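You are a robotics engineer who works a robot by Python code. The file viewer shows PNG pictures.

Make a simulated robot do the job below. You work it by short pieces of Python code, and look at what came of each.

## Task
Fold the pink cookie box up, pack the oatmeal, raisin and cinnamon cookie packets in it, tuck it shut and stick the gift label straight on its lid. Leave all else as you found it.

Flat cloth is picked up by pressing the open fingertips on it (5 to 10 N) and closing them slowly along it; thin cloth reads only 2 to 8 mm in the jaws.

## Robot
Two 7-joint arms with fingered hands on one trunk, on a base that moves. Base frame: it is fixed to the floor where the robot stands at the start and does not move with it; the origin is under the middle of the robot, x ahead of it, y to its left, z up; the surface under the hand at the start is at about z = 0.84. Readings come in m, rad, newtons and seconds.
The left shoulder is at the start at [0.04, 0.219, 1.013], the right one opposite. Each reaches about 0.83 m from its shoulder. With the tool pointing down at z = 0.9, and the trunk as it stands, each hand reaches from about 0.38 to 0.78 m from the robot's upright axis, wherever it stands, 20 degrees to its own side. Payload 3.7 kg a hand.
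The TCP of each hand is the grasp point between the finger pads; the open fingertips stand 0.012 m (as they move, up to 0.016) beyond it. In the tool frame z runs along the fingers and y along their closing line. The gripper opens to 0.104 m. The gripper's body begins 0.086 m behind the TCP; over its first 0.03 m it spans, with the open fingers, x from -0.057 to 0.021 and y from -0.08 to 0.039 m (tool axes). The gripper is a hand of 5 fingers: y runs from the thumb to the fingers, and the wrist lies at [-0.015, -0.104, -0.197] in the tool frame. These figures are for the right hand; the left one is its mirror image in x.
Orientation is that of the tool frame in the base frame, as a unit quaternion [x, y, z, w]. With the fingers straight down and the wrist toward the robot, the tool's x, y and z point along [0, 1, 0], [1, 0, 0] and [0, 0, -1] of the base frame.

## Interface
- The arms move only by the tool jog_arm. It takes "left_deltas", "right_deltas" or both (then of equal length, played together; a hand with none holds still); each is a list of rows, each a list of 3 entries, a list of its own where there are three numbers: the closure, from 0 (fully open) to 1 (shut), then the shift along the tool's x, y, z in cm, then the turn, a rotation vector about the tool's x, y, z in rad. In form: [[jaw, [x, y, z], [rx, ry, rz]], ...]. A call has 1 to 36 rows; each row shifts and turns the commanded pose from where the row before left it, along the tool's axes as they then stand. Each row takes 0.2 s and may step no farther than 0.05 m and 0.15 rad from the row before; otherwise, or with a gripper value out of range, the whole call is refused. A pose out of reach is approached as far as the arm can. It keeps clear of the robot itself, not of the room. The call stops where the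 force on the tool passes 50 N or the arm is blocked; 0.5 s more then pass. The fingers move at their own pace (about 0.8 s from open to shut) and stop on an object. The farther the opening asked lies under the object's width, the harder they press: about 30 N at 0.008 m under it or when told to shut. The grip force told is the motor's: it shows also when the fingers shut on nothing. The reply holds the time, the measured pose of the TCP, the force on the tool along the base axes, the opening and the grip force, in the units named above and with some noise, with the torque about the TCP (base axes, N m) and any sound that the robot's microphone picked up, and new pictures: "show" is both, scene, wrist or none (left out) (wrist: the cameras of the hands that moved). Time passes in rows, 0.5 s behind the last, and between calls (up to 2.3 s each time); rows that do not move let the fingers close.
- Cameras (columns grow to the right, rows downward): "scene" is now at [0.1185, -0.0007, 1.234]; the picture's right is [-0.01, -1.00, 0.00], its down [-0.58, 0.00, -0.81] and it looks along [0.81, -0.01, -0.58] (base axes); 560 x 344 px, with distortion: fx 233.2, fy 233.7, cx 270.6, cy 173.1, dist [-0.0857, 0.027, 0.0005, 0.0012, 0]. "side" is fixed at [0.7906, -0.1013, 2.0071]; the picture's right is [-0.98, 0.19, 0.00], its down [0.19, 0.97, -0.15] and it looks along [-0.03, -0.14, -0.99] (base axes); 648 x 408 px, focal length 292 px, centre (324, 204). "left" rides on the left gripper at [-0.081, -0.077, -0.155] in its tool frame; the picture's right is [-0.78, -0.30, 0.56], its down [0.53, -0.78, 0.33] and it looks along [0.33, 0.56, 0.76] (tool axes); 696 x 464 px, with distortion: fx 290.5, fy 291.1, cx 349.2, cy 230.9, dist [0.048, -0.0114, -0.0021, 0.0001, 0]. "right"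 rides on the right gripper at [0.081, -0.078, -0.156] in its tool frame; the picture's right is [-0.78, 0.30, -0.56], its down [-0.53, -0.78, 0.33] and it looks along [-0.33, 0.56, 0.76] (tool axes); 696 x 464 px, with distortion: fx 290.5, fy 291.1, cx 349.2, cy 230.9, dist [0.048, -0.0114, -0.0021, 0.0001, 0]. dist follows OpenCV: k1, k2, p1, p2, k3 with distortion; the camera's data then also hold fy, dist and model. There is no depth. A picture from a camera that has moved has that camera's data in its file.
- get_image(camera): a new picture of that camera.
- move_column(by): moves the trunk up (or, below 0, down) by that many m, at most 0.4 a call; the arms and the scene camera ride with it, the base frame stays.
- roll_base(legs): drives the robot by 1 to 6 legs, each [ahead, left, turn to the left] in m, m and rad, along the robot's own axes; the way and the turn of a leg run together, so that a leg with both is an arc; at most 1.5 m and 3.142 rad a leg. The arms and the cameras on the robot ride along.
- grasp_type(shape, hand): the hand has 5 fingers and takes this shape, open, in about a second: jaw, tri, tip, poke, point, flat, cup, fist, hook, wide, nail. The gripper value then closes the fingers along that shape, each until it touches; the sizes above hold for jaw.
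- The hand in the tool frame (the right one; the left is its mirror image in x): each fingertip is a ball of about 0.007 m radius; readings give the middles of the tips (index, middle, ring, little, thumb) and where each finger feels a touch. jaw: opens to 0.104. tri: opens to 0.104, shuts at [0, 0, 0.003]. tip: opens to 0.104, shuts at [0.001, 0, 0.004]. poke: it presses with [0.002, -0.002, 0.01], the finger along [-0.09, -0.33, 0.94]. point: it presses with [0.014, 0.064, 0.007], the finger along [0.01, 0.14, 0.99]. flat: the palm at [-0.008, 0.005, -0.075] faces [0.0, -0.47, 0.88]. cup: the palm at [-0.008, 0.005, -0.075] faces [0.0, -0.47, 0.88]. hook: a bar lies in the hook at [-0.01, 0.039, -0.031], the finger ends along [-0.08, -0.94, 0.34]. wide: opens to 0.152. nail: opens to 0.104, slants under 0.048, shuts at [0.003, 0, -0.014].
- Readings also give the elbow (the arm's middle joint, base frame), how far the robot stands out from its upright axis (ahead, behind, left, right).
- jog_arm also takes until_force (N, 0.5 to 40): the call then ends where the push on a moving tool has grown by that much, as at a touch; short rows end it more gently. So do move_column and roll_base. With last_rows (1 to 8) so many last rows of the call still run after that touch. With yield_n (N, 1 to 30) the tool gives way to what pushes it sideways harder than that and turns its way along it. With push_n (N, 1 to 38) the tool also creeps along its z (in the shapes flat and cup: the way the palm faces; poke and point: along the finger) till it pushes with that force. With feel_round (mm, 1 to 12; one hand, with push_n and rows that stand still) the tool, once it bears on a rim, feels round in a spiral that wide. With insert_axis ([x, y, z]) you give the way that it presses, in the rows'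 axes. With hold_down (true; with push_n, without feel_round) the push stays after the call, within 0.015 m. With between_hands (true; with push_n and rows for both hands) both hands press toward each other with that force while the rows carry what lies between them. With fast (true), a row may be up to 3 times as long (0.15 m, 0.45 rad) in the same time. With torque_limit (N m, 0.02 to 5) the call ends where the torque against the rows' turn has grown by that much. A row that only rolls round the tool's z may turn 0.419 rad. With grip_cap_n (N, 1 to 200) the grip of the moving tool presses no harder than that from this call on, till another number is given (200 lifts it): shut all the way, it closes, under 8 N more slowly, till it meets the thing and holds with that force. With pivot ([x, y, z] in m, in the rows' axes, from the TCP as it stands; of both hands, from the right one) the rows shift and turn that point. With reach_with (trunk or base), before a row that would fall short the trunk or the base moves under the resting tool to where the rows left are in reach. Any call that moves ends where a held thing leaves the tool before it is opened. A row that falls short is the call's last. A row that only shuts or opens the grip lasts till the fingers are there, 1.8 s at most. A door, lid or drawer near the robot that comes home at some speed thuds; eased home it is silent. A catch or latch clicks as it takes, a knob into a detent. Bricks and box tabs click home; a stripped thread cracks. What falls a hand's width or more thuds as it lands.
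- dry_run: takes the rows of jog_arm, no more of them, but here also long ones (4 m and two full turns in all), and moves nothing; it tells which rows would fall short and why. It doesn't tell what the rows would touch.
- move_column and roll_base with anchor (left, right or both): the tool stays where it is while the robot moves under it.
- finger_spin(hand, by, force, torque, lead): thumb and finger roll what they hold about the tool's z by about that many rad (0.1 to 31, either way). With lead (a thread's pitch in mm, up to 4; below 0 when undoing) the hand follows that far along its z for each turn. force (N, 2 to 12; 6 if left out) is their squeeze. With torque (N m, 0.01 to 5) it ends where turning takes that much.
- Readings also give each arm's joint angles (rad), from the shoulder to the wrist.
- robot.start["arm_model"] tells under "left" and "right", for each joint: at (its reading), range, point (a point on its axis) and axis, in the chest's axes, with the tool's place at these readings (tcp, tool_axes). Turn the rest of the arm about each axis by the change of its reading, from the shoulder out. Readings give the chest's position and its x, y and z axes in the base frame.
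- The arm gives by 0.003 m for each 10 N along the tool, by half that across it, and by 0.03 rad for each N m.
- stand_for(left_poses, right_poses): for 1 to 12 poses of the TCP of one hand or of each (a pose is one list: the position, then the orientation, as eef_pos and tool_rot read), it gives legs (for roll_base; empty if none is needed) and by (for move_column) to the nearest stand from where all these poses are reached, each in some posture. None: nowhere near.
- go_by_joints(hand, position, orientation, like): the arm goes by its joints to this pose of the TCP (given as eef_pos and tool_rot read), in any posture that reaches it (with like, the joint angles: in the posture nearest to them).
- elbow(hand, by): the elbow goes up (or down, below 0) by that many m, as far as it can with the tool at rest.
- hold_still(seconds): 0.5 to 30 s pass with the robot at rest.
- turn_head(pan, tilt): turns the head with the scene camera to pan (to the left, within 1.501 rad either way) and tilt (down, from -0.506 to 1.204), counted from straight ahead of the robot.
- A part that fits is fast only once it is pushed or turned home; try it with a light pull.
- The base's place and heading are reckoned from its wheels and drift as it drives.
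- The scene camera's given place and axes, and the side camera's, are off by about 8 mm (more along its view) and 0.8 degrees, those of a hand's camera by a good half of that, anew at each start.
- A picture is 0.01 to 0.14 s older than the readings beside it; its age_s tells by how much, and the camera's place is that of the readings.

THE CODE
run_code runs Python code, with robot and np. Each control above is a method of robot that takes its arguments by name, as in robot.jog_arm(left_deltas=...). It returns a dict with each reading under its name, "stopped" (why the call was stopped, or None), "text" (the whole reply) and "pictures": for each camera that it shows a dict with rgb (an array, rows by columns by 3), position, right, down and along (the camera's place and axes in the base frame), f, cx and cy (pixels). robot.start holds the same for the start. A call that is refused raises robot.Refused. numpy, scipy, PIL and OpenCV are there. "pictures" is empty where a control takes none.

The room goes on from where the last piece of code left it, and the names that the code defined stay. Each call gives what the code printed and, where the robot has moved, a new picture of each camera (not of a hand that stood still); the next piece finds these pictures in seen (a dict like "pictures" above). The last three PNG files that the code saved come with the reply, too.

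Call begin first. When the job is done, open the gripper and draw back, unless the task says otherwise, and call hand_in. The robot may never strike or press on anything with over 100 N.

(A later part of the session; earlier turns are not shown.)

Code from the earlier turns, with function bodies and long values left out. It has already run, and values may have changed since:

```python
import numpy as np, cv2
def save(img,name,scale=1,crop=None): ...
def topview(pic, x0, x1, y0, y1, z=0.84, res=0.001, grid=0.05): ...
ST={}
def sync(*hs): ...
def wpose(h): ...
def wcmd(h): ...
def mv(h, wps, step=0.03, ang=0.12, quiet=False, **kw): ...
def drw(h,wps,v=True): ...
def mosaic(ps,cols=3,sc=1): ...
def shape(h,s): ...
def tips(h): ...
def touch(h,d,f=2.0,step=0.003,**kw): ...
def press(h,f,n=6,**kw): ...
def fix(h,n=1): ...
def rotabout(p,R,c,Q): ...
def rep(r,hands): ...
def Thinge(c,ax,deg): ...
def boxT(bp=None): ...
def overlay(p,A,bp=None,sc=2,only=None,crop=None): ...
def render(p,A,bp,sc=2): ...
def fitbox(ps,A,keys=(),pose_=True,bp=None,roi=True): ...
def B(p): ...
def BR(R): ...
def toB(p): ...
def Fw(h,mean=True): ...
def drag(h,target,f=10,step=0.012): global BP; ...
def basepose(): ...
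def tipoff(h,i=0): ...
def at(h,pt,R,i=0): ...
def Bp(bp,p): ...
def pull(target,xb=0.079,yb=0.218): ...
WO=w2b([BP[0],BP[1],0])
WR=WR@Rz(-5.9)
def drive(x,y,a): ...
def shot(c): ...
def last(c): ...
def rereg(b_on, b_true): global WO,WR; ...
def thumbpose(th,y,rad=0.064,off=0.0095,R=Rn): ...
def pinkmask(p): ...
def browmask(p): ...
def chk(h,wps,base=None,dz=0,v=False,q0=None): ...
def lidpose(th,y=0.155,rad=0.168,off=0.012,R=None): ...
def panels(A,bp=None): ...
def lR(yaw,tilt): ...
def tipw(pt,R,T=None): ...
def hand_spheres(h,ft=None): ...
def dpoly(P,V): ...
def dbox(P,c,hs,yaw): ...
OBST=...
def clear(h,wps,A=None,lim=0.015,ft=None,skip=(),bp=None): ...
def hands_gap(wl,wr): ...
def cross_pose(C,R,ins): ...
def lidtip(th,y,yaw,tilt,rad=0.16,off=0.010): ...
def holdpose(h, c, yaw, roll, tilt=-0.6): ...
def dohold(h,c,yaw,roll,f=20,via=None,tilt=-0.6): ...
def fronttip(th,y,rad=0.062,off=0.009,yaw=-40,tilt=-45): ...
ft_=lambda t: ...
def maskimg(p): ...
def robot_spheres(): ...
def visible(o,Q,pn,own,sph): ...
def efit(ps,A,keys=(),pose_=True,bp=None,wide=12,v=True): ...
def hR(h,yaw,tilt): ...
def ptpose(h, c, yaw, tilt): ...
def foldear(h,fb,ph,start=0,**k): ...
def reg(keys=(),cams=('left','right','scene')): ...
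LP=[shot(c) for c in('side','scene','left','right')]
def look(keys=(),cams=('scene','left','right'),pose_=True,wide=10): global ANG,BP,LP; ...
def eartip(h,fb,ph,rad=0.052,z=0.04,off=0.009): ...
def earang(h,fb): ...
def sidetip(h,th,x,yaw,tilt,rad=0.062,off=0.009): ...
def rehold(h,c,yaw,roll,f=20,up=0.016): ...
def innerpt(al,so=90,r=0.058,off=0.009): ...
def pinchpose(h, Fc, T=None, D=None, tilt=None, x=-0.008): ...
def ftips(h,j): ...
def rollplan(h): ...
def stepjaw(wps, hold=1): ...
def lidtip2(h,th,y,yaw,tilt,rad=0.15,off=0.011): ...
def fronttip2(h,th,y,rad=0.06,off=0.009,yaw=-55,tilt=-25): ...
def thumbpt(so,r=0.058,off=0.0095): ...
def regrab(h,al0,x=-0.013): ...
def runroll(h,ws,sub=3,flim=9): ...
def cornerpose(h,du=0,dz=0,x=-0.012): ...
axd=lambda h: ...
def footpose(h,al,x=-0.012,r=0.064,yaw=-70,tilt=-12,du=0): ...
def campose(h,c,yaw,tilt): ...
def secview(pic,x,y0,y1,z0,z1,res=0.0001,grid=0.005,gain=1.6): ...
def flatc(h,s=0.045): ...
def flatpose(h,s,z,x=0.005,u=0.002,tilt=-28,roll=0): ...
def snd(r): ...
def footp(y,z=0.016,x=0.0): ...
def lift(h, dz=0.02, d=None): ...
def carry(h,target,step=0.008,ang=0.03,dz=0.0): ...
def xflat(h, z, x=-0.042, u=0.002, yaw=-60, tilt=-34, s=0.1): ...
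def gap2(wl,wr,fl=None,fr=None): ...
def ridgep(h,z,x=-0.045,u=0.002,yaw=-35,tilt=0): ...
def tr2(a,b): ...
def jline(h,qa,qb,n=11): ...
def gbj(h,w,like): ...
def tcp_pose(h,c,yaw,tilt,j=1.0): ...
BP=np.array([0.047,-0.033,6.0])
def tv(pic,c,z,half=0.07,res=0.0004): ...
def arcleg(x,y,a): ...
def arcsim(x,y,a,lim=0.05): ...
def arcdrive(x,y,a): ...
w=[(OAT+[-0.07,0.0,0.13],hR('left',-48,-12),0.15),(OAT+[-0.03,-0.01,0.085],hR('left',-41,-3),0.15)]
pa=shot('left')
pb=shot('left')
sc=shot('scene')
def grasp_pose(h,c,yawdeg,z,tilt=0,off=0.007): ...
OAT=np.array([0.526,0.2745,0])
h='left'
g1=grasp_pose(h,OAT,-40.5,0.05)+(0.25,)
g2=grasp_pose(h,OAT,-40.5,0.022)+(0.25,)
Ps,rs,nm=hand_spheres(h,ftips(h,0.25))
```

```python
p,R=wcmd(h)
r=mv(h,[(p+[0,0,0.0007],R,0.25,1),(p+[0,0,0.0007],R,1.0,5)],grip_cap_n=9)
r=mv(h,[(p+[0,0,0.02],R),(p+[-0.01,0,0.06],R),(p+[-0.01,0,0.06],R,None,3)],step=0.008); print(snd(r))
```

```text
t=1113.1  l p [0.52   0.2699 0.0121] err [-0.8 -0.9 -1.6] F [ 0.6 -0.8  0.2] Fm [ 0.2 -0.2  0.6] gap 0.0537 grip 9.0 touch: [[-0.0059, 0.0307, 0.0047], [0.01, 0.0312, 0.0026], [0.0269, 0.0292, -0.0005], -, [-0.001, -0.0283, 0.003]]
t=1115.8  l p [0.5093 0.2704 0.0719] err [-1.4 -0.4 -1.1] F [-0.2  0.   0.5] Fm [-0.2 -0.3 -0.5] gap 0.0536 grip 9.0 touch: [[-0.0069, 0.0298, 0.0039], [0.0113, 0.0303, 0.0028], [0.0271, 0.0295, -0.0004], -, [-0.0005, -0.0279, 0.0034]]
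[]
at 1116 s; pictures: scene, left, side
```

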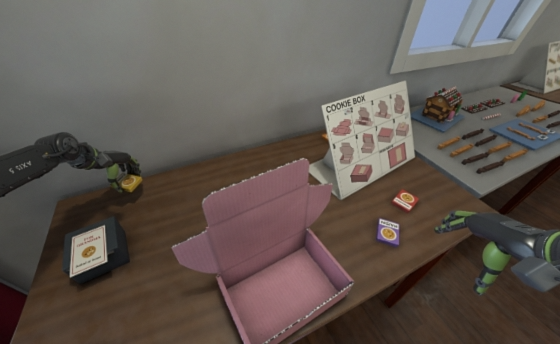

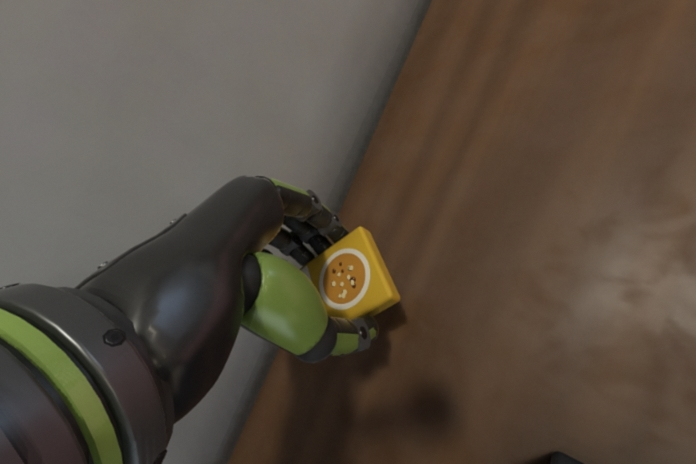

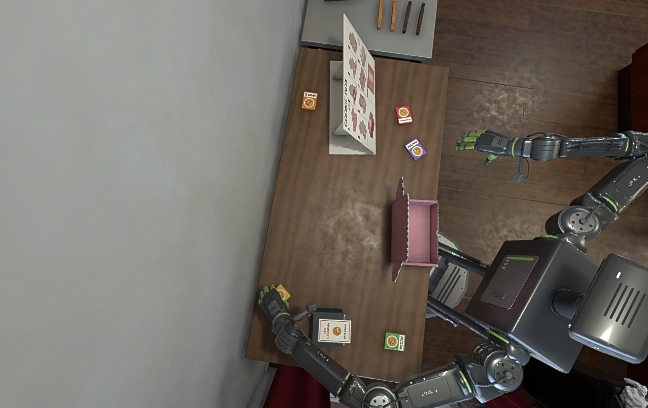

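```python
w=[(np.array([0.46,0.26,0.14]),hR('left',-52,-8)),(np.array([0.34,0.26,0.17]),hR('left',-70,-15))]
print(chk(h,w,v=True)); clear(h,w,lim=0.06)
if drw(h,w): r=mv(h,w,step=0.02)
arcsim(-0.44,-0.03,0,lim=0.08)
sc=shot('scene'); save(sc['rgb'],'a.png',6,(50,200,150,300))
```

```text
[ 1.5   1.2  -1.59  1.33 -1.24  0.76  2.66] elbow [0.14 0.52 0.35] wrist [0.39 0.37 0.32]
[ 1.28  1.5  -1.33  1.75 -1.    0.78  2.35] elbow [0.06 0.58 0.35] wrist [0.3  0.41 0.33]
0.35(j7) 0.65(j7)
l clear: ok
left every row is in reach
t=1121.6  l p [0.3396 0.257  0.1672] err [-0.4 -3.  -2.8] F [0.5 0.1 0.8] gap 0.0529 grip 9.3 touch: [[-0.0053, 0.0294, 0.0038], [0.011, 0.0303, 0.0031], [0.0275, 0.0304, 0.0001], -, [0.0001, -0.0285, 0.0025]]
left end [0.027 0.335 0.167] elbow range [-0.36  0.5   0.35] [0.07 0.58 0.35] l clear: disp 70mm thumb@1
right end [-0.113 -0.376  0.17 ] elbow range [-0.51 -0.55  0.38] [-0.48 -0.32  0.38] r clear: ok
at 1122 s; pictures: scene, left, side, a.png
```

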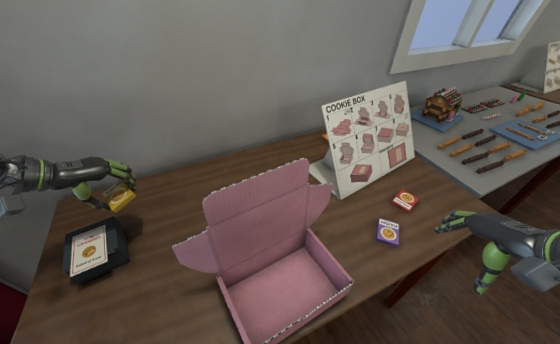

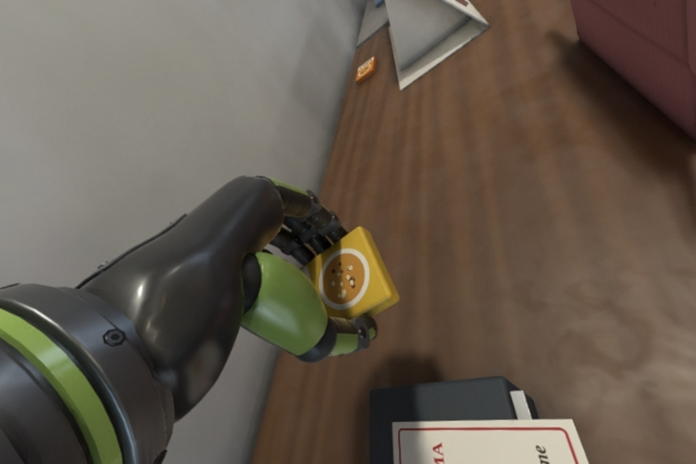

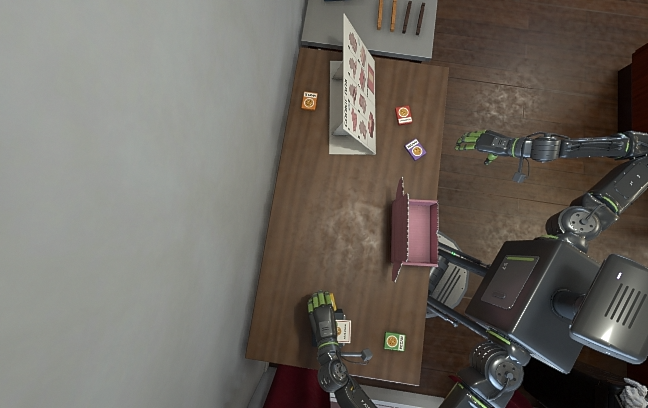

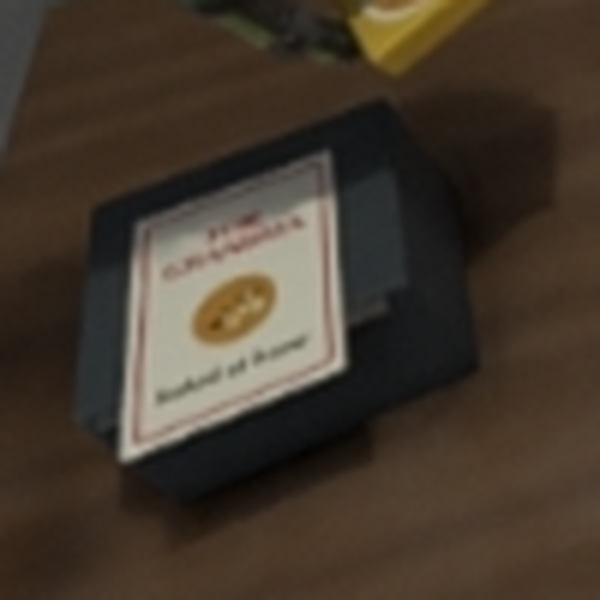

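```python
PL_DISP=[shot('left'),shot('scene')]
r=arcdrive(-0.44,-0.03,0)
reg(keys=()); print(basepose(), ST['left_finger_gap'])
def placepose(h,c,yaw,z,tilt=0,off=0.007):
    R=BR(lR(yaw,tilt)); sg=1 if h=='left' else -1
    return (B((c[0],c[1],z))-R@np.array([sg*off,0,0]),R)
for y,tl in((0.055,0),(0.055,3),(0.05,0)):
    ws=[placepose('left',(0.0,y),-90,z,tl) for z in(0.14,0.08,0.05,0.017)]
    print(y,tl,chk('left',ws)); clear('left',ws,lim=0.015,ft=ftips('left',0.4),skip=('table','base'))
```

```text
None [-0.4426 -0.0323 -0.9737] []
efit [ 0.0375 -0.0388  3.8574] {} n 1170 med 0.33
side [ 0.0452 -0.0281  5.5091]
[-0.4371 -0.032   0.1729] 0.0529
0.055 0 0.48(j7) 0.51(j7) 0.53(j7) 0.56(j7)
l clear: iL -0mm thumb@3, eFL 4mm thumb@3, eBL 9mm thumb@3, sL 7mm thumb@3
0.055 3 0.44(j7) 0.46(j7) 0.48(j7) 0.51(j7)
l clear: iL 3mm thumb@3, eFL 7mm thumb@3, eBL 11mm thumb@3, sL 10mm thumb@3
0.05 0 0.48(j7) 0.51(j7) 0.52(j7) 0.55(j7)
l clear: iL 5mm thumb@3, eFL 8mm thumb@3, eBL 12mm thumb@3, sL 12mm thumb@3
at 1129 s; pictures: scene, right, left, side
```

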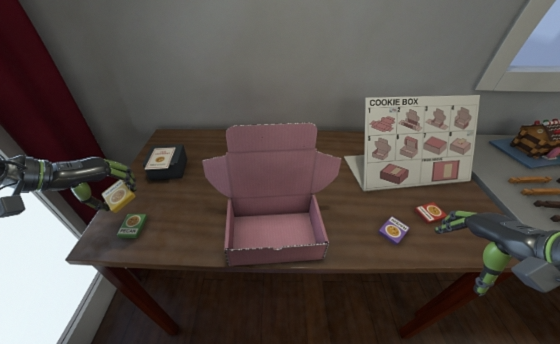

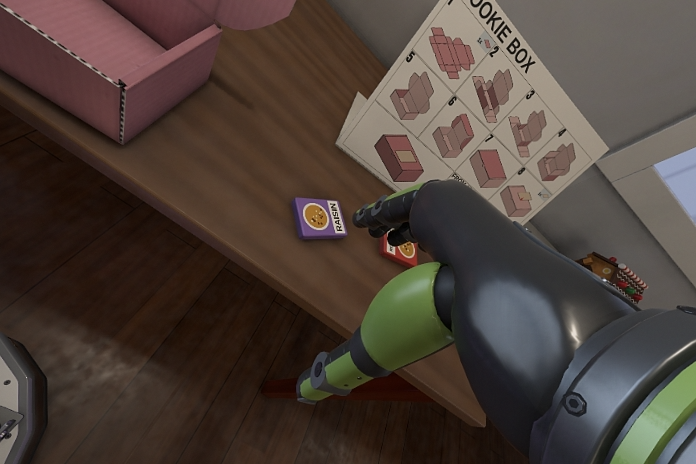

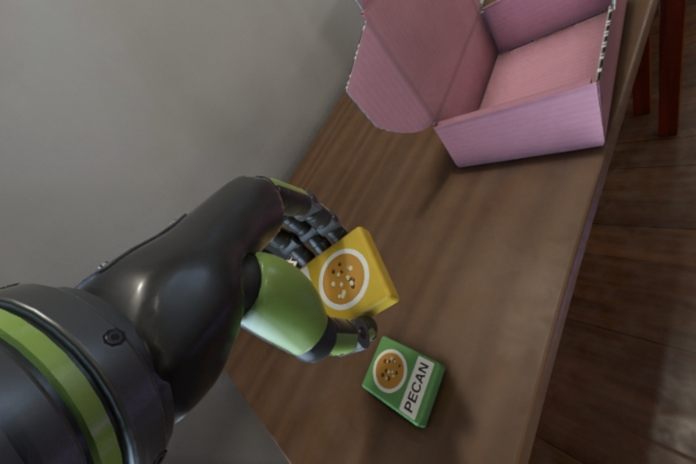

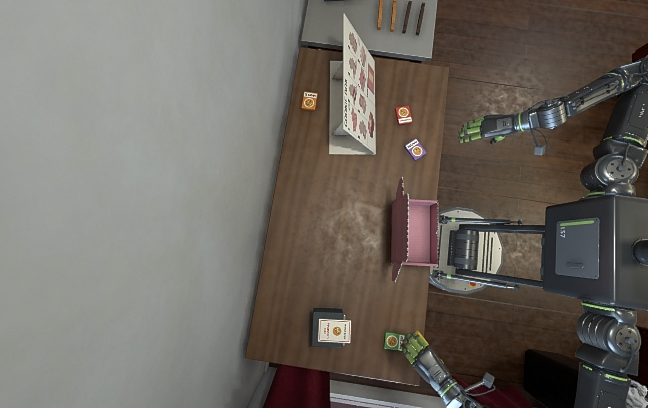

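```python
h='left'; c=(0.006,0.052); tl=2
ws=[placepose(h,(-0.015,0.16),-85,0.16,-5),placepose(h,c,-90,0.14,tl),placepose(h,c,-90,0.10,tl)]
clear(h,ws,lim=0.02); assert drw(h,ws+[placepose(h,c,-90,0.015,tl)])
mv(h,ws+[ws[-1]+(None,2)],step=0.02); fix(h)
look(keys=('back','lid'))
mv(h,[placepose(h,c,-90,0.10,tl),placepose(h,c,-90,0.026,tl)],step=0.012)
r=touch(h,(0,0,-0.016),f=2.0,step=0.002); print(snd(r),[toB(t) for t in tips(h)])
```

```text
l clear: ok
left every row is in reach
t=1136.5  l p [0.0375 0.0237 0.1004] err [-0.   0.9  0.4] F [-0.1  0.9 -0.2] Fm [ 0.1 -0.2 -0.3] gap 0.0529 grip 8.3 touch: [[-0.0056, 0.0293, 0.0046], [0.0091, 0.0302, 0.0043], [0.027, 0.0299, 0.0005], -, [-0.0005, -0.0277, 0.0031]]
efit [ 0.0432 -0.0309  5.1038] {'back': '87.0±0.3', 'lid': '-1.1±0.5'} n 1088 med 0.37
t=1141.8  l p [0.0376 0.0198 0.0246] err [ 0.  -1.  -1.4] F [-0.5 -0.5 -0.5] gap 0.0531 grip 9.3 touch: [[-0.0064, 0.0296, 0.0038], [0.0122, 0.0297, 0.004], [0.0269, 0.0281, -0.0002], -, [-0.0007, -0.0284, 0.0032]]
t=1143.8 STOP: stopped in row 7 (left hand): the force on the tool changed by as much as was asked; the commanded pose now li  l p [0.0353 0.0204 0.0159] F [-0.6  0.8  1. ] gap 0.0531 grip 8.9 touch: [[-0.0061, 0.031, 0.0046], [0.0123, 0.0287, 0.0029], [0.0267, 0.0291, 0.0002], -, [-0.0005, -0.0279, 0.0025]]
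[] [array([-0.0097,  0.0169,  0.0108]), array([0.0088, 0.0164, 0.0114]), array([0.0237, 0.0175, 0.0136]), array([0.0393, 0.0187, 0.0263]), array([-0.0032,  0.0845,  0.0138])]
at 1144 s; pictures: scene, left, side
```

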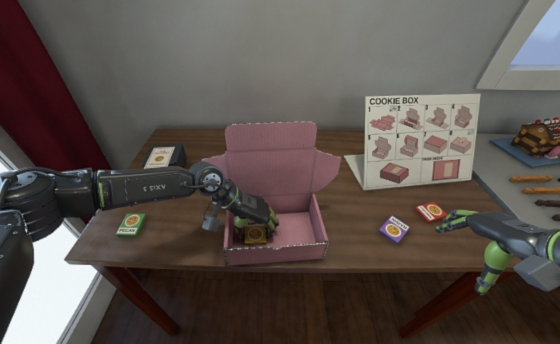

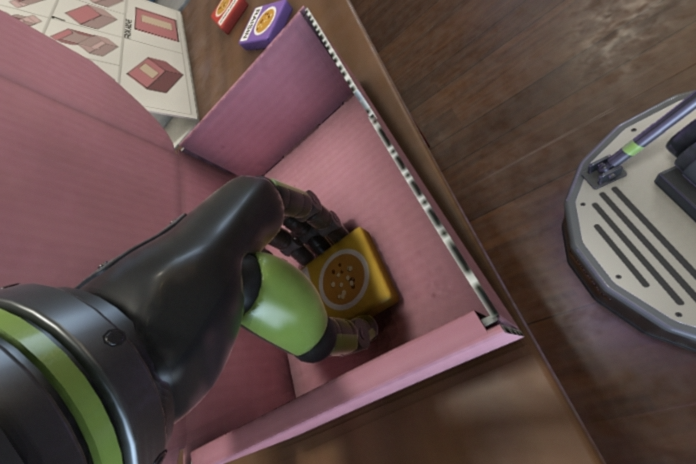

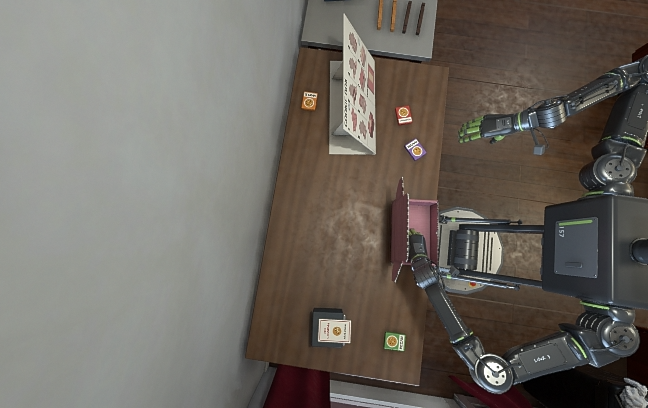

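```python
p,R=wcmd(h); d=BR(np.eye(3))@[0.002,0.006,0.0005]
mv(h,[(p+d,R,None,3)]); r=mv(h,[(p+d,R,0.38,5)]); print(snd(r))
r=mv(h,[(p+d+[0,0,0.02],R),(p+d+[0,-0.004,0.11],R)],step=0.012); print(snd(r))
w=[(np.array([-0.01,0.17,0.16]),hR('left',-80,-12),0.38)]
clear(h,w); mv(h,w)
look(keys=('back','lid'))
RAI=np.array([0.061,-0.369,0]); CIN=np.array([0.126,-0.512,0])
print(ST['right_joint angles'])
wr=[(np.array([-0.03,-0.35,0.15]),lR(-30,-5),0.05),grasp_pose('right',RAI+[-0.02,0.01,0],-45,0.10)+(0.05,)]
print(chk('right',wr+[grasp_pose('right',RAI,-45,0.012)],v=True)); clear('right',wr,lim=0.05); drw('right',wr)
save(topview(LP[1],-0.06,0.14,-0.17,0.11,0.02,0.0004,grid=0.02),'a.png',1)
```

```text
t=1147.0  l p [0.0393 0.0237 0.0177] err [ 2.5 -2.9  1.3] F [ 0.4  0.7 -0.8] gap 0.0529 grip 8.7 touch: [[-0.0063, 0.0299, 0.0041], [0.0111, 0.0304, 0.0034], [0.0272, 0.0295, 0.001], -, [-0.0002, -0.0282, 0.0023]]
t=1149.0  l p [0.0391 0.0239 0.0176] err [ 2.3 -2.7  1.2] F [-0.6  0.5 -0.2] Fm [-0.2  0.1 -0.2] gap 0.0640
[]
t=1151.7  l p [0.0395 0.0213 0.1269] err [ 2.7 -1.2  0.5] F [ 0.6  1.1 -0.3] gap 0.0641
[]
l clear: ok
t=1154.2  l p [-0.011   0.1702  0.1604] err [-1.   0.2  0.4] F [-0.4  0.4 -0.2] gap 0.0641
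efit [ 0.0432 -0.0307  5.0375] {'back': '87.4±0.3', 'lid': '-1.6±0.4'} n 1299 med 0.38
[1.279, 1.908, -1.304, 2.506, 1.18, -0.873, 0.686]
[ 1.33  1.31 -1.37  2.39  0.78 -1.61  1.57] elbow [-0.3  -0.55  0.33] wrist [-0.14 -0.3   0.34]
[ 1.38  1.05 -1.52  1.99  0.8  -1.61  1.73] elbow [-0.23 -0.51  0.32] wrist [-0.04 -0.29  0.3 ]
[ 1.08  0.98 -1.4   1.81  0.6  -1.47  1.71] elbow [-0.23 -0.5   0.26] wrist [-0.02 -0.3   0.21]
0.13(j4) 0.40(j6) 0.54(j6)
r clear: ok
right every row is in reach
at 1157 s; pictures: scene, left, side, a.png
```

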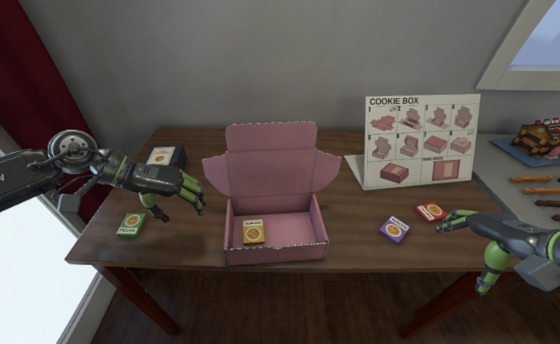

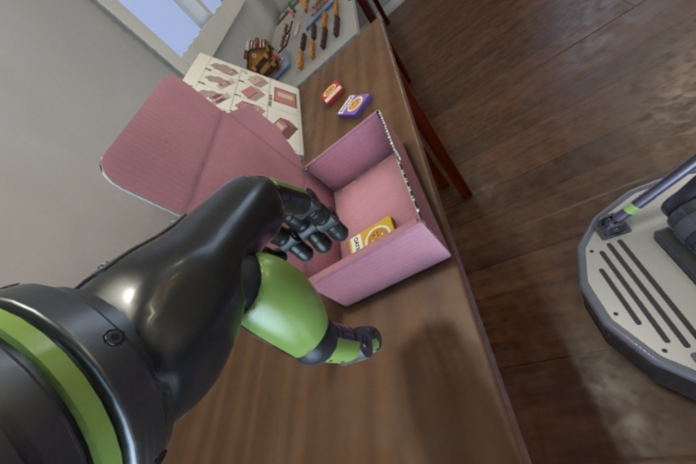

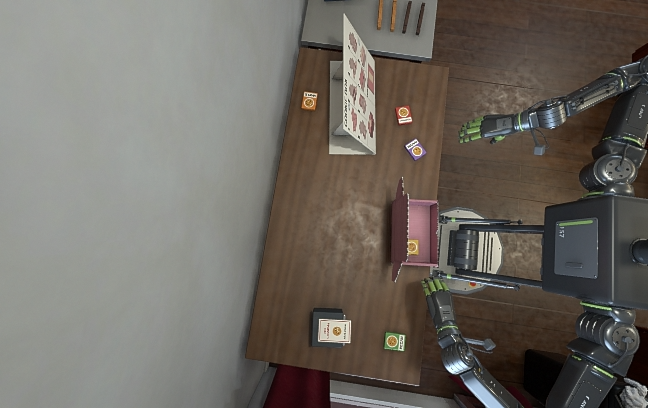

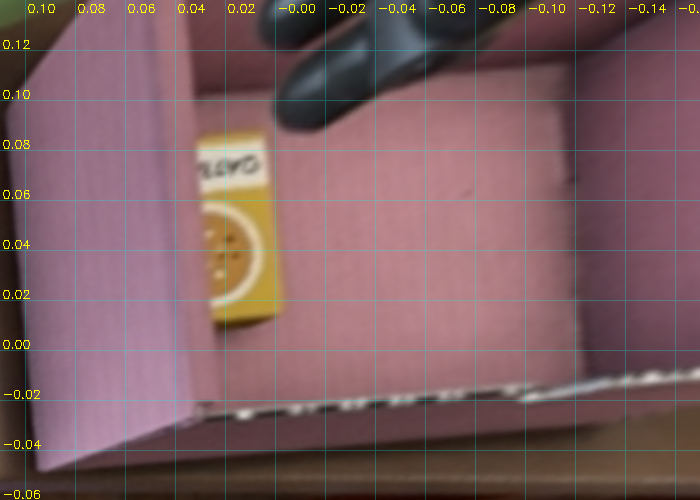

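```python
h='right'; sync(h)
mv(h,wr[:1]+[wr[0]+(2,)]); pa=shot('right')
mv(h,wr[1:]+[wr[1]+(3,)]); pb=shot('right'); sc=shot('scene'); print(ST['right_joint angles'])
save(mosaic([topview(p,0.0,0.2,-0.58,-0.30,0.017,0.0005,grid=0.02) for p in(pa,pb,sc)],3),'a.png',1)
```

```text
t=1160.8  r p [-0.0307 -0.3506  0.1513] err [-0.7 -0.6  1.3] F [ 1.2 -0.7 -0.1] Fm [ 0.1 -0.2 -0.2] gap 0.0920
t=1162.8  r p [ 0.0472 -0.3536  0.0975] err [ 1.3  0.5 -2.5] F [-0.1 -0.4 -0.1] Fm [ 0.3 -0.  -0.2] gap 0.0920
[1.218, 1.044, -1.332, 1.99, 0.74, -1.663, 1.681]
at 1163 s; pictures: scene, right, side, a.png
```

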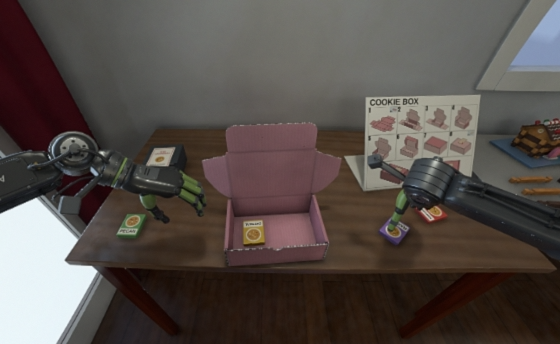

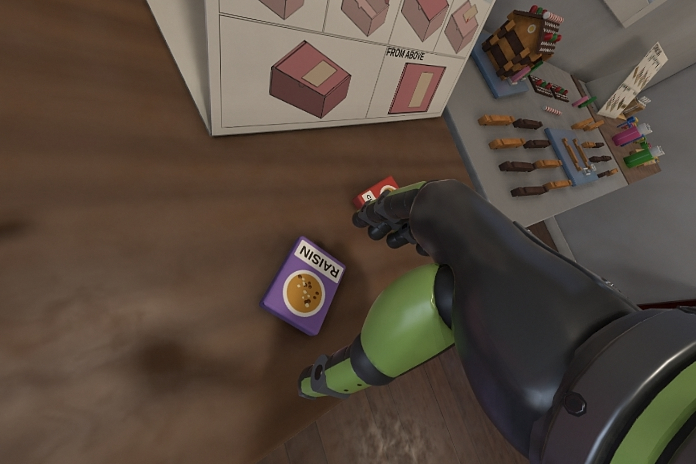

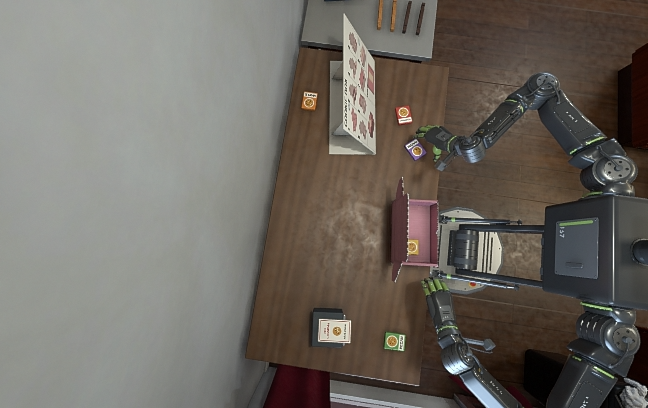

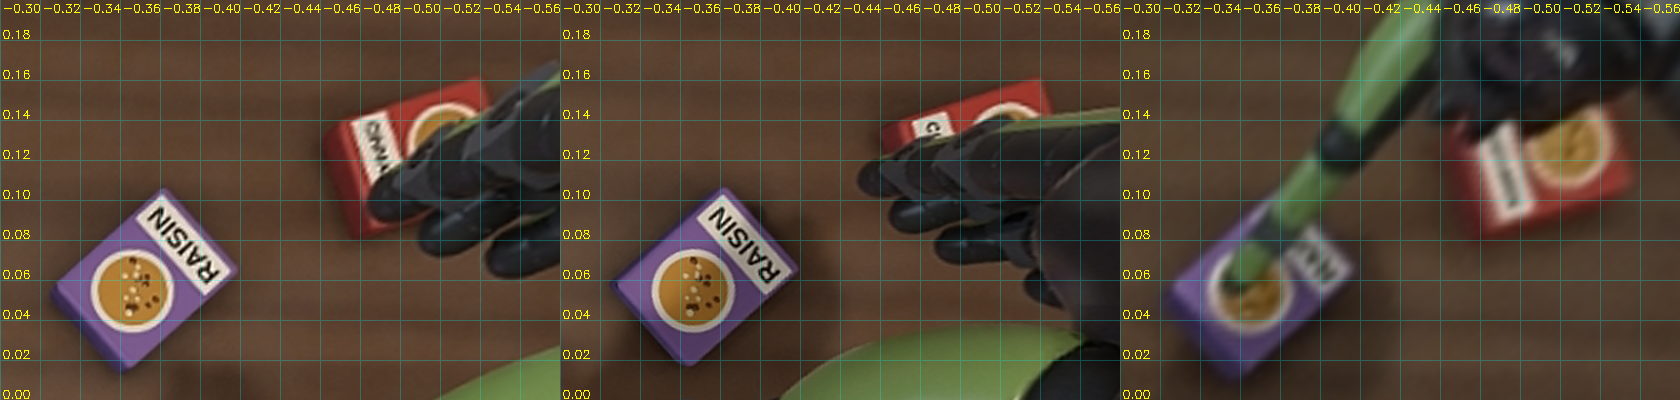

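```python
def pick(h,c,yaw,j,off=0.007,cap=9):
    g1=grasp_pose(h,c,yaw,0.05,off=off)+(j,); g2=grasp_pose(h,c,yaw,0.024,off=off)+(j,)
    assert drw(h,[g1,g2],False)
    mv(h,[g1,g1+(3,)]); fix(h)
    mv(h,[g2],step=0.01); r=touch(h,(0,0,-0.018),f=2.5,step=0.002); p,R=wcmd(h)
    if p[2]>0.018: print('too high'); return
    r=mv(h,[(p+[0,0,0.0012],R,j,1),(p+[0,0,0.0012],R,1.0,5)],grip_cap_n=cap)
    r=mv(h,[(p+[0,0,0.02],R),(p+[0,0,0.06],R),(p+[0,0,0.06],R,None,2)],step=0.008); print(snd(r))
pick('right',np.array([0.0616,-0.3735,0]),-48,0.0)
```

```text
t=1166.5  r p [ 0.0667 -0.3678  0.05  ] err [-0.1  1.1  0. ] F [ 0.  -0.3 -0.1] Fm [ 0.2  0.  -0.2] gap 0.1016
t=1168.0  r p [ 0.0655 -0.371   0.0238] err [-1.3 -2.2 -0.2] F [ 0.6 -0.2 -0.4] gap 0.1016
t=1170.1 STOP: stopped in row 8 (right hand): the force on the tool changed by as much as was asked; the commanded pose now l  r p [ 0.0671 -0.3694  0.0108] F [-0.4  0.4  0. ] gap 0.1017 touch: [-, [-0.0098, 0.0619, 0.0108], -, -, -]
t=1172.2  r p [ 0.0662 -0.37    0.0126] err [-0.9 -0.6  0.6] F [0.1 0.3 0. ] Fm [0.  0.  0.2] gap 0.0743 grip 9.1 touch: [[0.0053, 0.0382, 0.0041], [-0.0097, 0.0426, 0.0085], [-0.028, 0.038, 0.0005], -, [0.0004, -0.0376, 0.004]]
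t=1174.3  r p [ 0.0661 -0.3699  0.0714] err [-1.  -0.5  0.6] F [ 0.4 -0.4 -0.4] Fm [-0.6  0.3 -0. ] gap 0.0739 grip 9.0 touch: [[0.0066, 0.0379, 0.0038], [-0.0107, 0.0379, 0.0043], [-0.0281, 0.0376, -0.0003], -, [0.0003, -0.0374, 0.0046]]
[]
at 1174 s; pictures: scene, right, side
```

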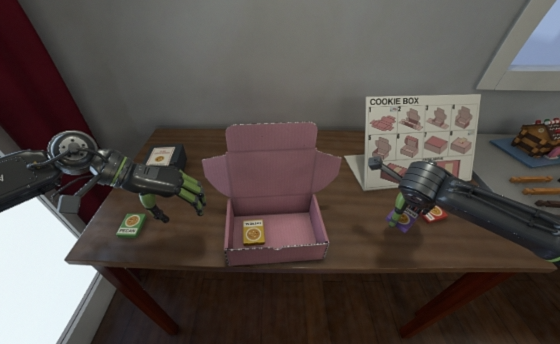

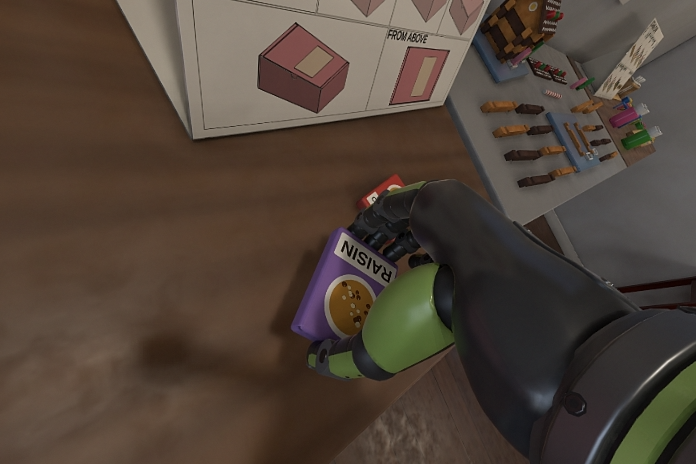

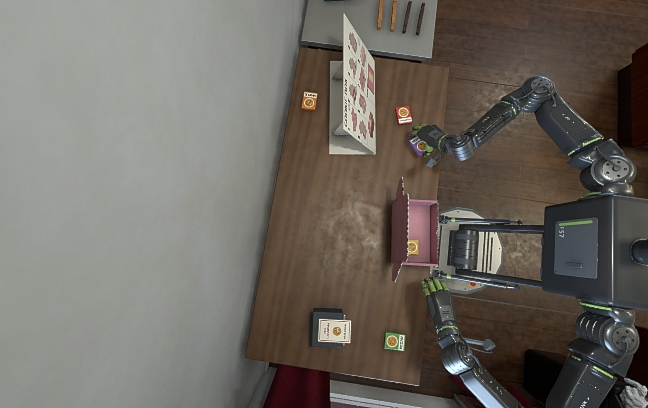

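```python
CARDPIC=shot('right')
h='right'; c=(0.002,-0.008)
ws=[(np.array([0.0,-0.3,0.135]),lR(-15,0)),placepose(h,(-0.01,-0.07),0,0.135),placepose(h,c,0,0.125)]
dn=[placepose(h,c,0,z) for z in(0.09,0.06,0.03,0.015)]
print(chk(h,ws+dn)); clear(h,ws,lim=0.03); clear(h,dn,lim=0.02,ft=ftips(h,0.2),skip=('table','base')); print([gap2(wpose('left'),w) for w in ws+dn])
if drw(h,ws+dn): mv(h,ws+[ws[-1]+(None,2)],step=0.02); fix(h); look(keys=('back','lid'))
```

```text
0.25(j4) 0.49(j4) 0.57(j6) 0.57(j6) 0.58(j6) 0.58(j6) 0.59(j6)
r clear: lid 20mm index@2
r clear: lid 13mm index@1, back 10mm index@3
['299mm index/cam', '137mm index/cam', '79mm index/cam', '61mm index/cam', '51mm index/cam', '51mm index/cam', '53mm index/cam']
right every row is in reach
t=1179.3  r p [ 0.0459 -0.0321  0.126 ] err [ 0.7 -0.6  1. ] F [-0.3 -0.2 -0.6] Fm [ 0.2 -0.  -0.8] gap 0.0738 grip 8.8 touch: [[0.0064, 0.0378, 0.0041], [-0.011, 0.038, 0.0047], [-0.0269, 0.0381, 0.0001], -, [0.0003, -0.0377, 0.0044]]
efit [ 0.0435 -0.0301  4.8803] {'back': '86.7±0.3', 'lid': '-0.8±0.5'} n 1278 med 0.25
at 1180 s; pictures: scene, right, side
```

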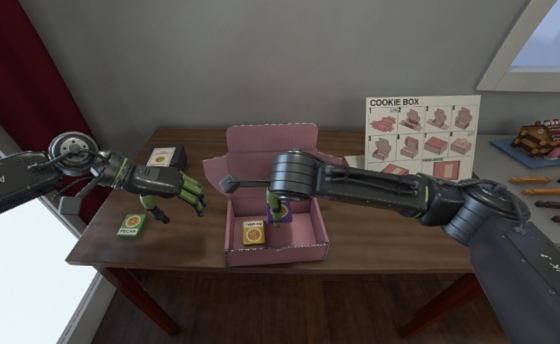

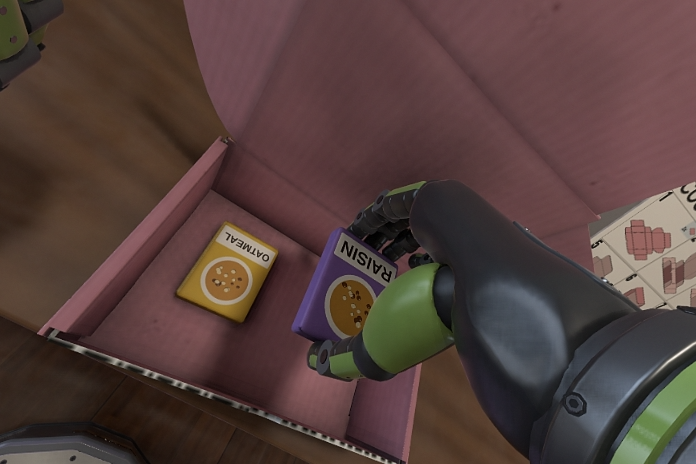

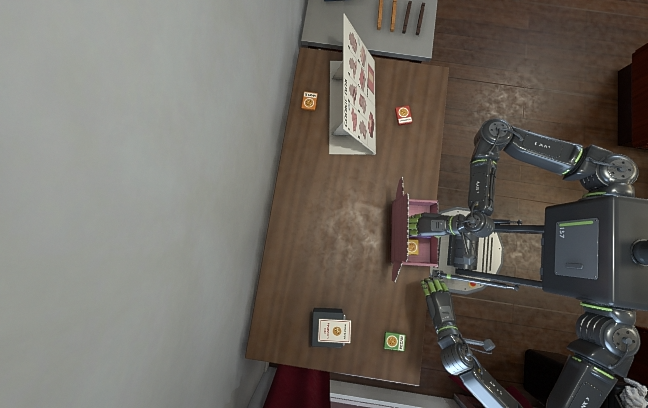

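```python
def put(h,c,y2,jrel=0.2,off=0.007):
    mv(h,[placepose(h,c,0,0.11,off=off),placepose(h,c,0,0.028,off=off)],step=0.012); fix(h)
    r=touch(h,(0,0,-0.018),f=2.0,step=0.002); print(snd(r),toB(wpose(h)[0]))
    p,R=wcmd(h); z=p[2]+0.0007
    if z>0.021: print('high'); return False
    w=placepose(h,(c[0]+0.004,y2),0,z,off=off)
    mv(h,[w+(None,3),w+(None,2)]); r=mv(h,[w+(jrel,5)]); print(snd(r))
    p,R=wcmd(h); r=mv(h,[(p+[-0.001,0,0.02],R),(p+[-0.006,0,0.115],R)],step=0.012); print(snd(r)); return True
ok=put('right',(0.002,-0.008),-0.002)
look(keys=('back','lid'))
def boxtop(pic,z=0.02,res=0.0004):
    q=dict(pic); T=boxT(BP); Q=T[:3,:3].T
    q['position']=Q@(np.array(pic['position'])-T[:3,3])
    for k in('right','down','along'): q[k]=Q@np.array(pic[k])
    return topview(q,-0.09,0.09,-0.13,0.13,z,res,grid=0.02)
save(boxtop(LP[2]),'a.png',1)
```

```text
t=1182.5  r p [ 0.0421 -0.0303  0.0272] err [-3.5  0.6 -0.8] F [-0.4 -0.3 -0.4] gap 0.0745 grip 9.1 touch: [[0.0065, 0.0379, 0.0041], [-0.0108, 0.0387, 0.0044], [-0.0267, 0.0383, 0.0001], -, [-0.0004, -0.0371, 0.0029]]
t=1185.6 STOP: stopped in row 9 (right hand): the force on the tool changed by as much as was asked; the commanded pose now l  r p [ 0.0465 -0.0308  0.0154] F [-0.6 -0.2 -0.3] gap 0.0738 grip 9.0 touch: [[0.0063, 0.0382, 0.0043], [-0.0088, 0.0413, 0.0078], [-0.0288, 0.0387, 0.0], -, [0.0003, -0.0372, 0.003]]
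[] [ 0.0029 -0.0009  0.0154]
t=1186.8  r p [ 0.0498 -0.0244  0.0153] err [ 0.7  0.2 -0.8] F [0.1 0.  0.4] Fm [-0.2 -0.5  0.2] gap 0.0736 grip 9.2 touch: [[0.0062, 0.0383, 0.0042], [-0.0103, 0.0394, 0.0061], [-0.0273, 0.0373, 0.0014], -, [-0.0002, -0.0384, 0.0039]]
t=1188.6  r p [ 0.0496 -0.0244  0.0152] err [ 0.5  0.2 -0.9] F [ 0.  -0.9  0.6] Fm [-0.2 -0.1  0.2] gap 0.0824
[]
t=1191.0  r p [ 0.0457 -0.0238  0.131 ] err [ 2.6  0.7 -0.1] F [ 0.1 -0.5  0.1] gap 0.0838
[]
efit [ 0.0426 -0.0296  5.1745] {'back': '86.9±0.3', 'lid': '-0.9±0.4'} n 1302 med 0.39
at 1191 s; pictures: scene, right, side, a.png
```

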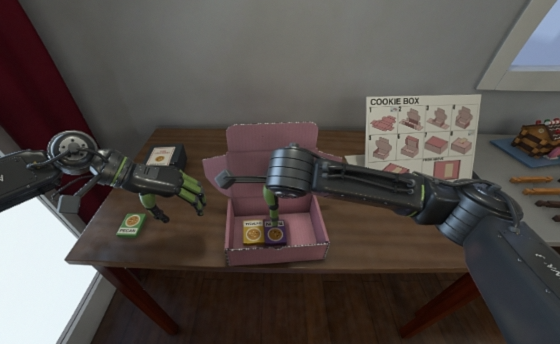

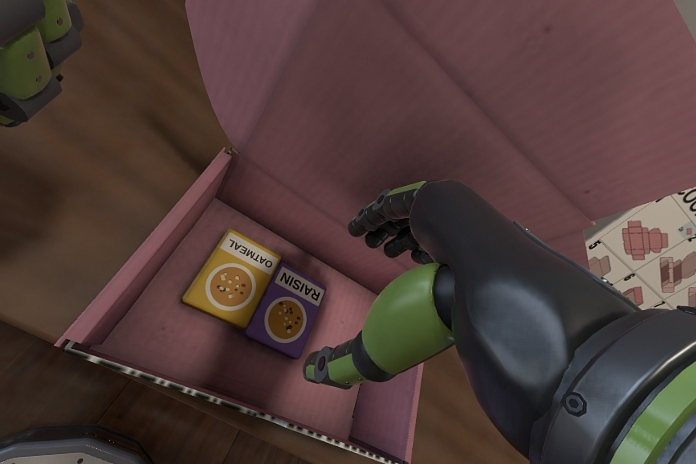

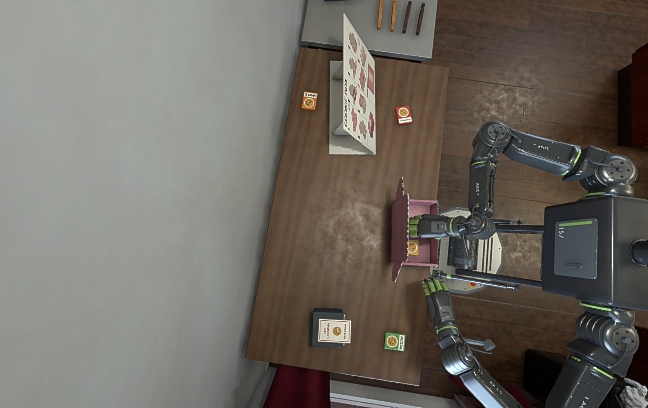

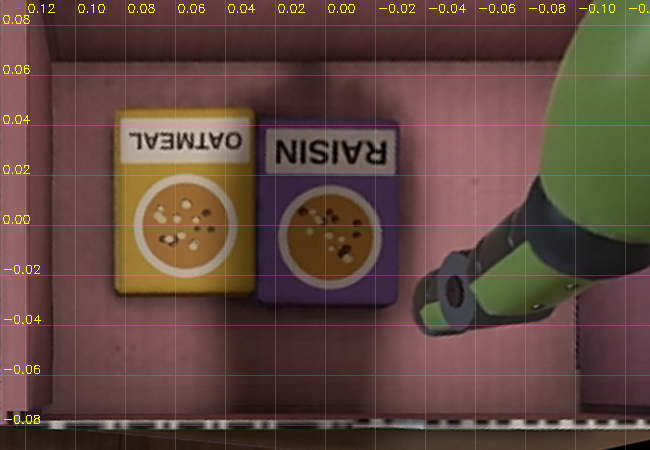

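```python
h='right'; CIN=np.array([0.1236,-0.512,0])
wr=[(np.array([0.0,-0.12,0.14]),lR(0,0),0.0),(np.array([0.03,-0.36,0.13]),lR(-35,-3),0.0),grasp_pose(h,CIN+[-0.015,0.02,0],-70,0.085)+(0.0,)]
g=grasp_pose(h,CIN,-73.6,0.012,off=0.011)
print(chk(h,wr+[g],v=True)); clear(h,wr+[g],lim=0.04,ft=ftips(h,0))
if drw(h,wr+[g]):
    mv(h,wr+[wr[-1]+(3,)]); pb=shot('right')
    save(topview(pb,0.06,0.19,-0.58,-0.44,0.017,0.00025,grid=0.02),'a.png',1)
```

```text
[ 1.58  0.67 -1.63  2.2   0.89 -1.51  1.57] elbow [-0.13 -0.43  0.35] wrist [-0.1  -0.13  0.34]
[ 1.41  1.18 -1.49  2.13  0.78 -1.54  1.58] elbow [-0.26 -0.53  0.33] wrist [-0.07 -0.31  0.32]
[ 1.35  0.98 -1.47  1.41  0.82 -1.54  1.69] elbow [-0.21 -0.5   0.31] wrist [ 0.07 -0.4   0.28]
[ 1.16  0.86 -1.35  1.15  0.71 -1.41  1.68] elbow [-0.19 -0.47  0.27] wrist [ 0.09 -0.41  0.21]
0.31(j4) 0.38(j4) 0.47(j6) 0.59(j6)
r clear: cinn -7mm index@3, table 1mm middle@3
right every row is in reach
t=1195.5  r p [ 0.1127 -0.4907  0.0799] err [-2.5 -1.1 -5.1] F [-0.7 -0.1  0. ] Fm [0.3 0.1 0.1] gap 0.1039
at 1196 s; pictures: scene, right, side, a.png
```

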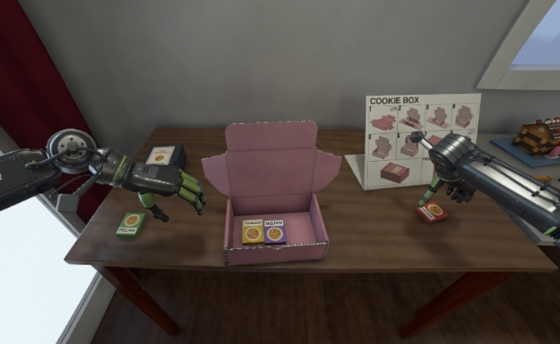

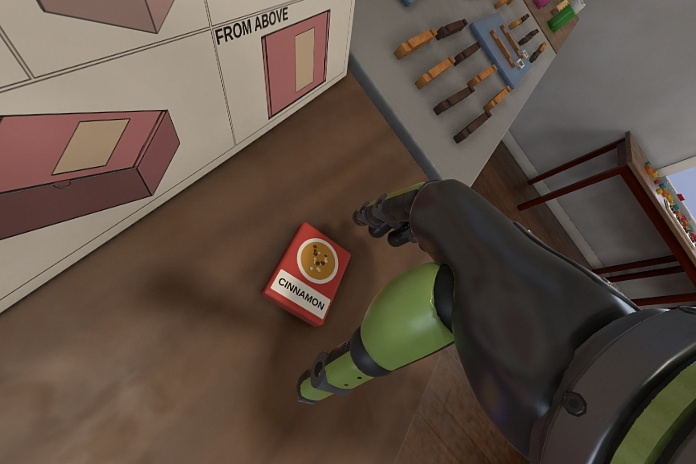

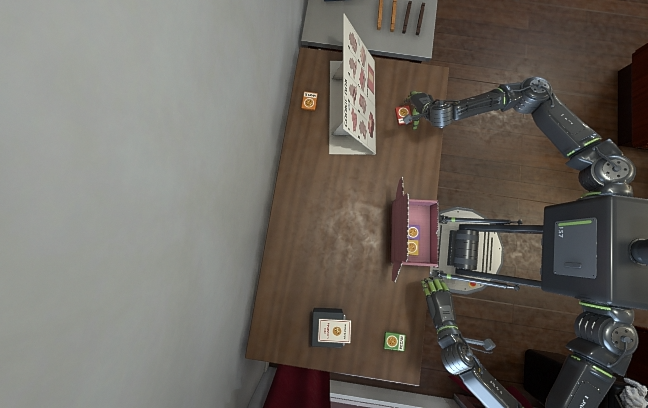

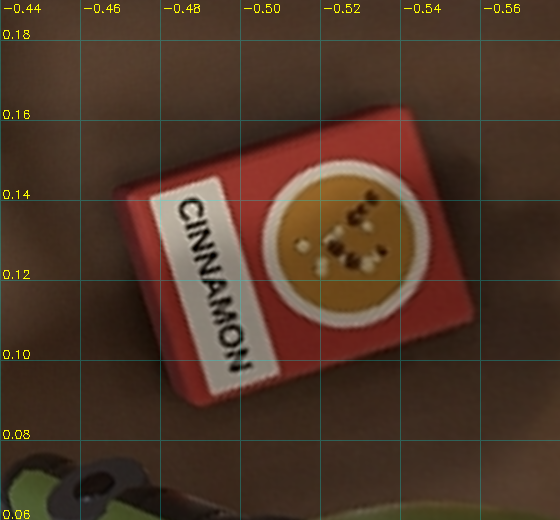

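```python
CARDPIC2=pb
pick('right',np.array([0.1255,-0.515,0]),-72.7,0.0,off=0.011)
for k in('raisin','cinn','oat'): OBST.pop(k)
c=(0.002,-0.064)
ws=[(np.array([0.06,-0.44,0.12]),lR(-55,0)),(np.array([0.0,-0.3,0.135]),lR(-15,0)),placepose(h,(-0.012,-0.1),0,0.135,off=0.011),placepose(h,c,0,0.125,off=0.011)]
dn=[placepose(h,c,0,z,off=0.011) for z in(0.09,0.06,0.03,0.015)]
print(chk(h,ws+dn)); clear(h,ws,lim=0.03); clear(h,dn,lim=0.02,ft=ftips(h,0.2),skip=('table','base'))
if ST['right_finger_gap']>0.06 and drw(h,ws+dn): mv(h,ws+[ws[-1]+(None,2)],step=0.02); fix(h); look(keys=('back','lid'))
```

```text
t=1196.7  r p [ 0.1324 -0.5133  0.0457] err [-3.6 -1.6 -4.3] F [-0.1  0.1 -0.3] Fm [ 0.  -0.5 -0.4] gap 0.1039
t=1198.5  r p [ 0.1379 -0.5099  0.0247] err [1.9 1.8 0.7] F [ 0.2 -0.6 -1.5] gap 0.1039
t=1200.7 STOP: stopped in row 9 (right hand): the force on the tool changed by as much as was asked; the commanded pose now l  r p [ 0.1381 -0.5118  0.0116] F [ 0.3 -0.1  1.5] gap 0.1034 touch: [-, [-0.009, 0.062, 0.0108], -, -, -]
t=1203.3  r p [ 0.1386 -0.51    0.0119] err [ 0.5  1.8 -0.9] F [ 0.7 -0.1  0.6] Fm [ 0.  -0.1  0.2] gap 0.0706 grip 8.8 touch: [[0.0059, 0.0358, 0.0042], [-0.0115, 0.0368, 0.0033], [-0.027, 0.035, 0.0001], -, [0.0001, -0.0394, 0.0035]]
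t=1205.4  r p [ 0.1388 -0.5097  0.0717] err [0.8 2.1 0.1] F [1.5 1.4 0.3] Fm [ 0.2 -0.1  0.1] gap 0.0705 grip 8.8 touch: [[0.0062, 0.0357, 0.0036], [-0.011, 0.0364, 0.0039], [-0.027, 0.0348, 0.0003], -, [0.0006, -0.039, 0.0029]]
[]
0.41(j6) 0.25(j4) 0.45(j4) 0.55(j4) 0.57(j4) 0.59(j4) 0.62(j6) 0.63(j6)
r clear: lid 20mm index@3
r clear: lid 14mm index@1, back 11mm index@3, eBR 8mm little@3, sR 16mm little@3, iR 9mm little@3
right every row is in reach
t=1211.3  r p [ 0.0491 -0.0814  0.1259] err [-0.3  0.8  0.9] F [-0.5  0.7  0.2] Fm [ 0.1 -0.  -0.3] gap 0.0693 grip 9.5 touch: [[0.0065, 0.0367, 0.0033], [-0.0117, 0.0359, 0.0037], [-0.0258, 0.0358, 0.0007], -, [0.0002, -0.0395, 0.0029]]
efit [ 0.0431 -0.029   5.0274] {'back': '86.1±0.3', 'lid': '0.5±0.4'} n 1330 med 0.21
at 1213 s; pictures: scene, right, side
```

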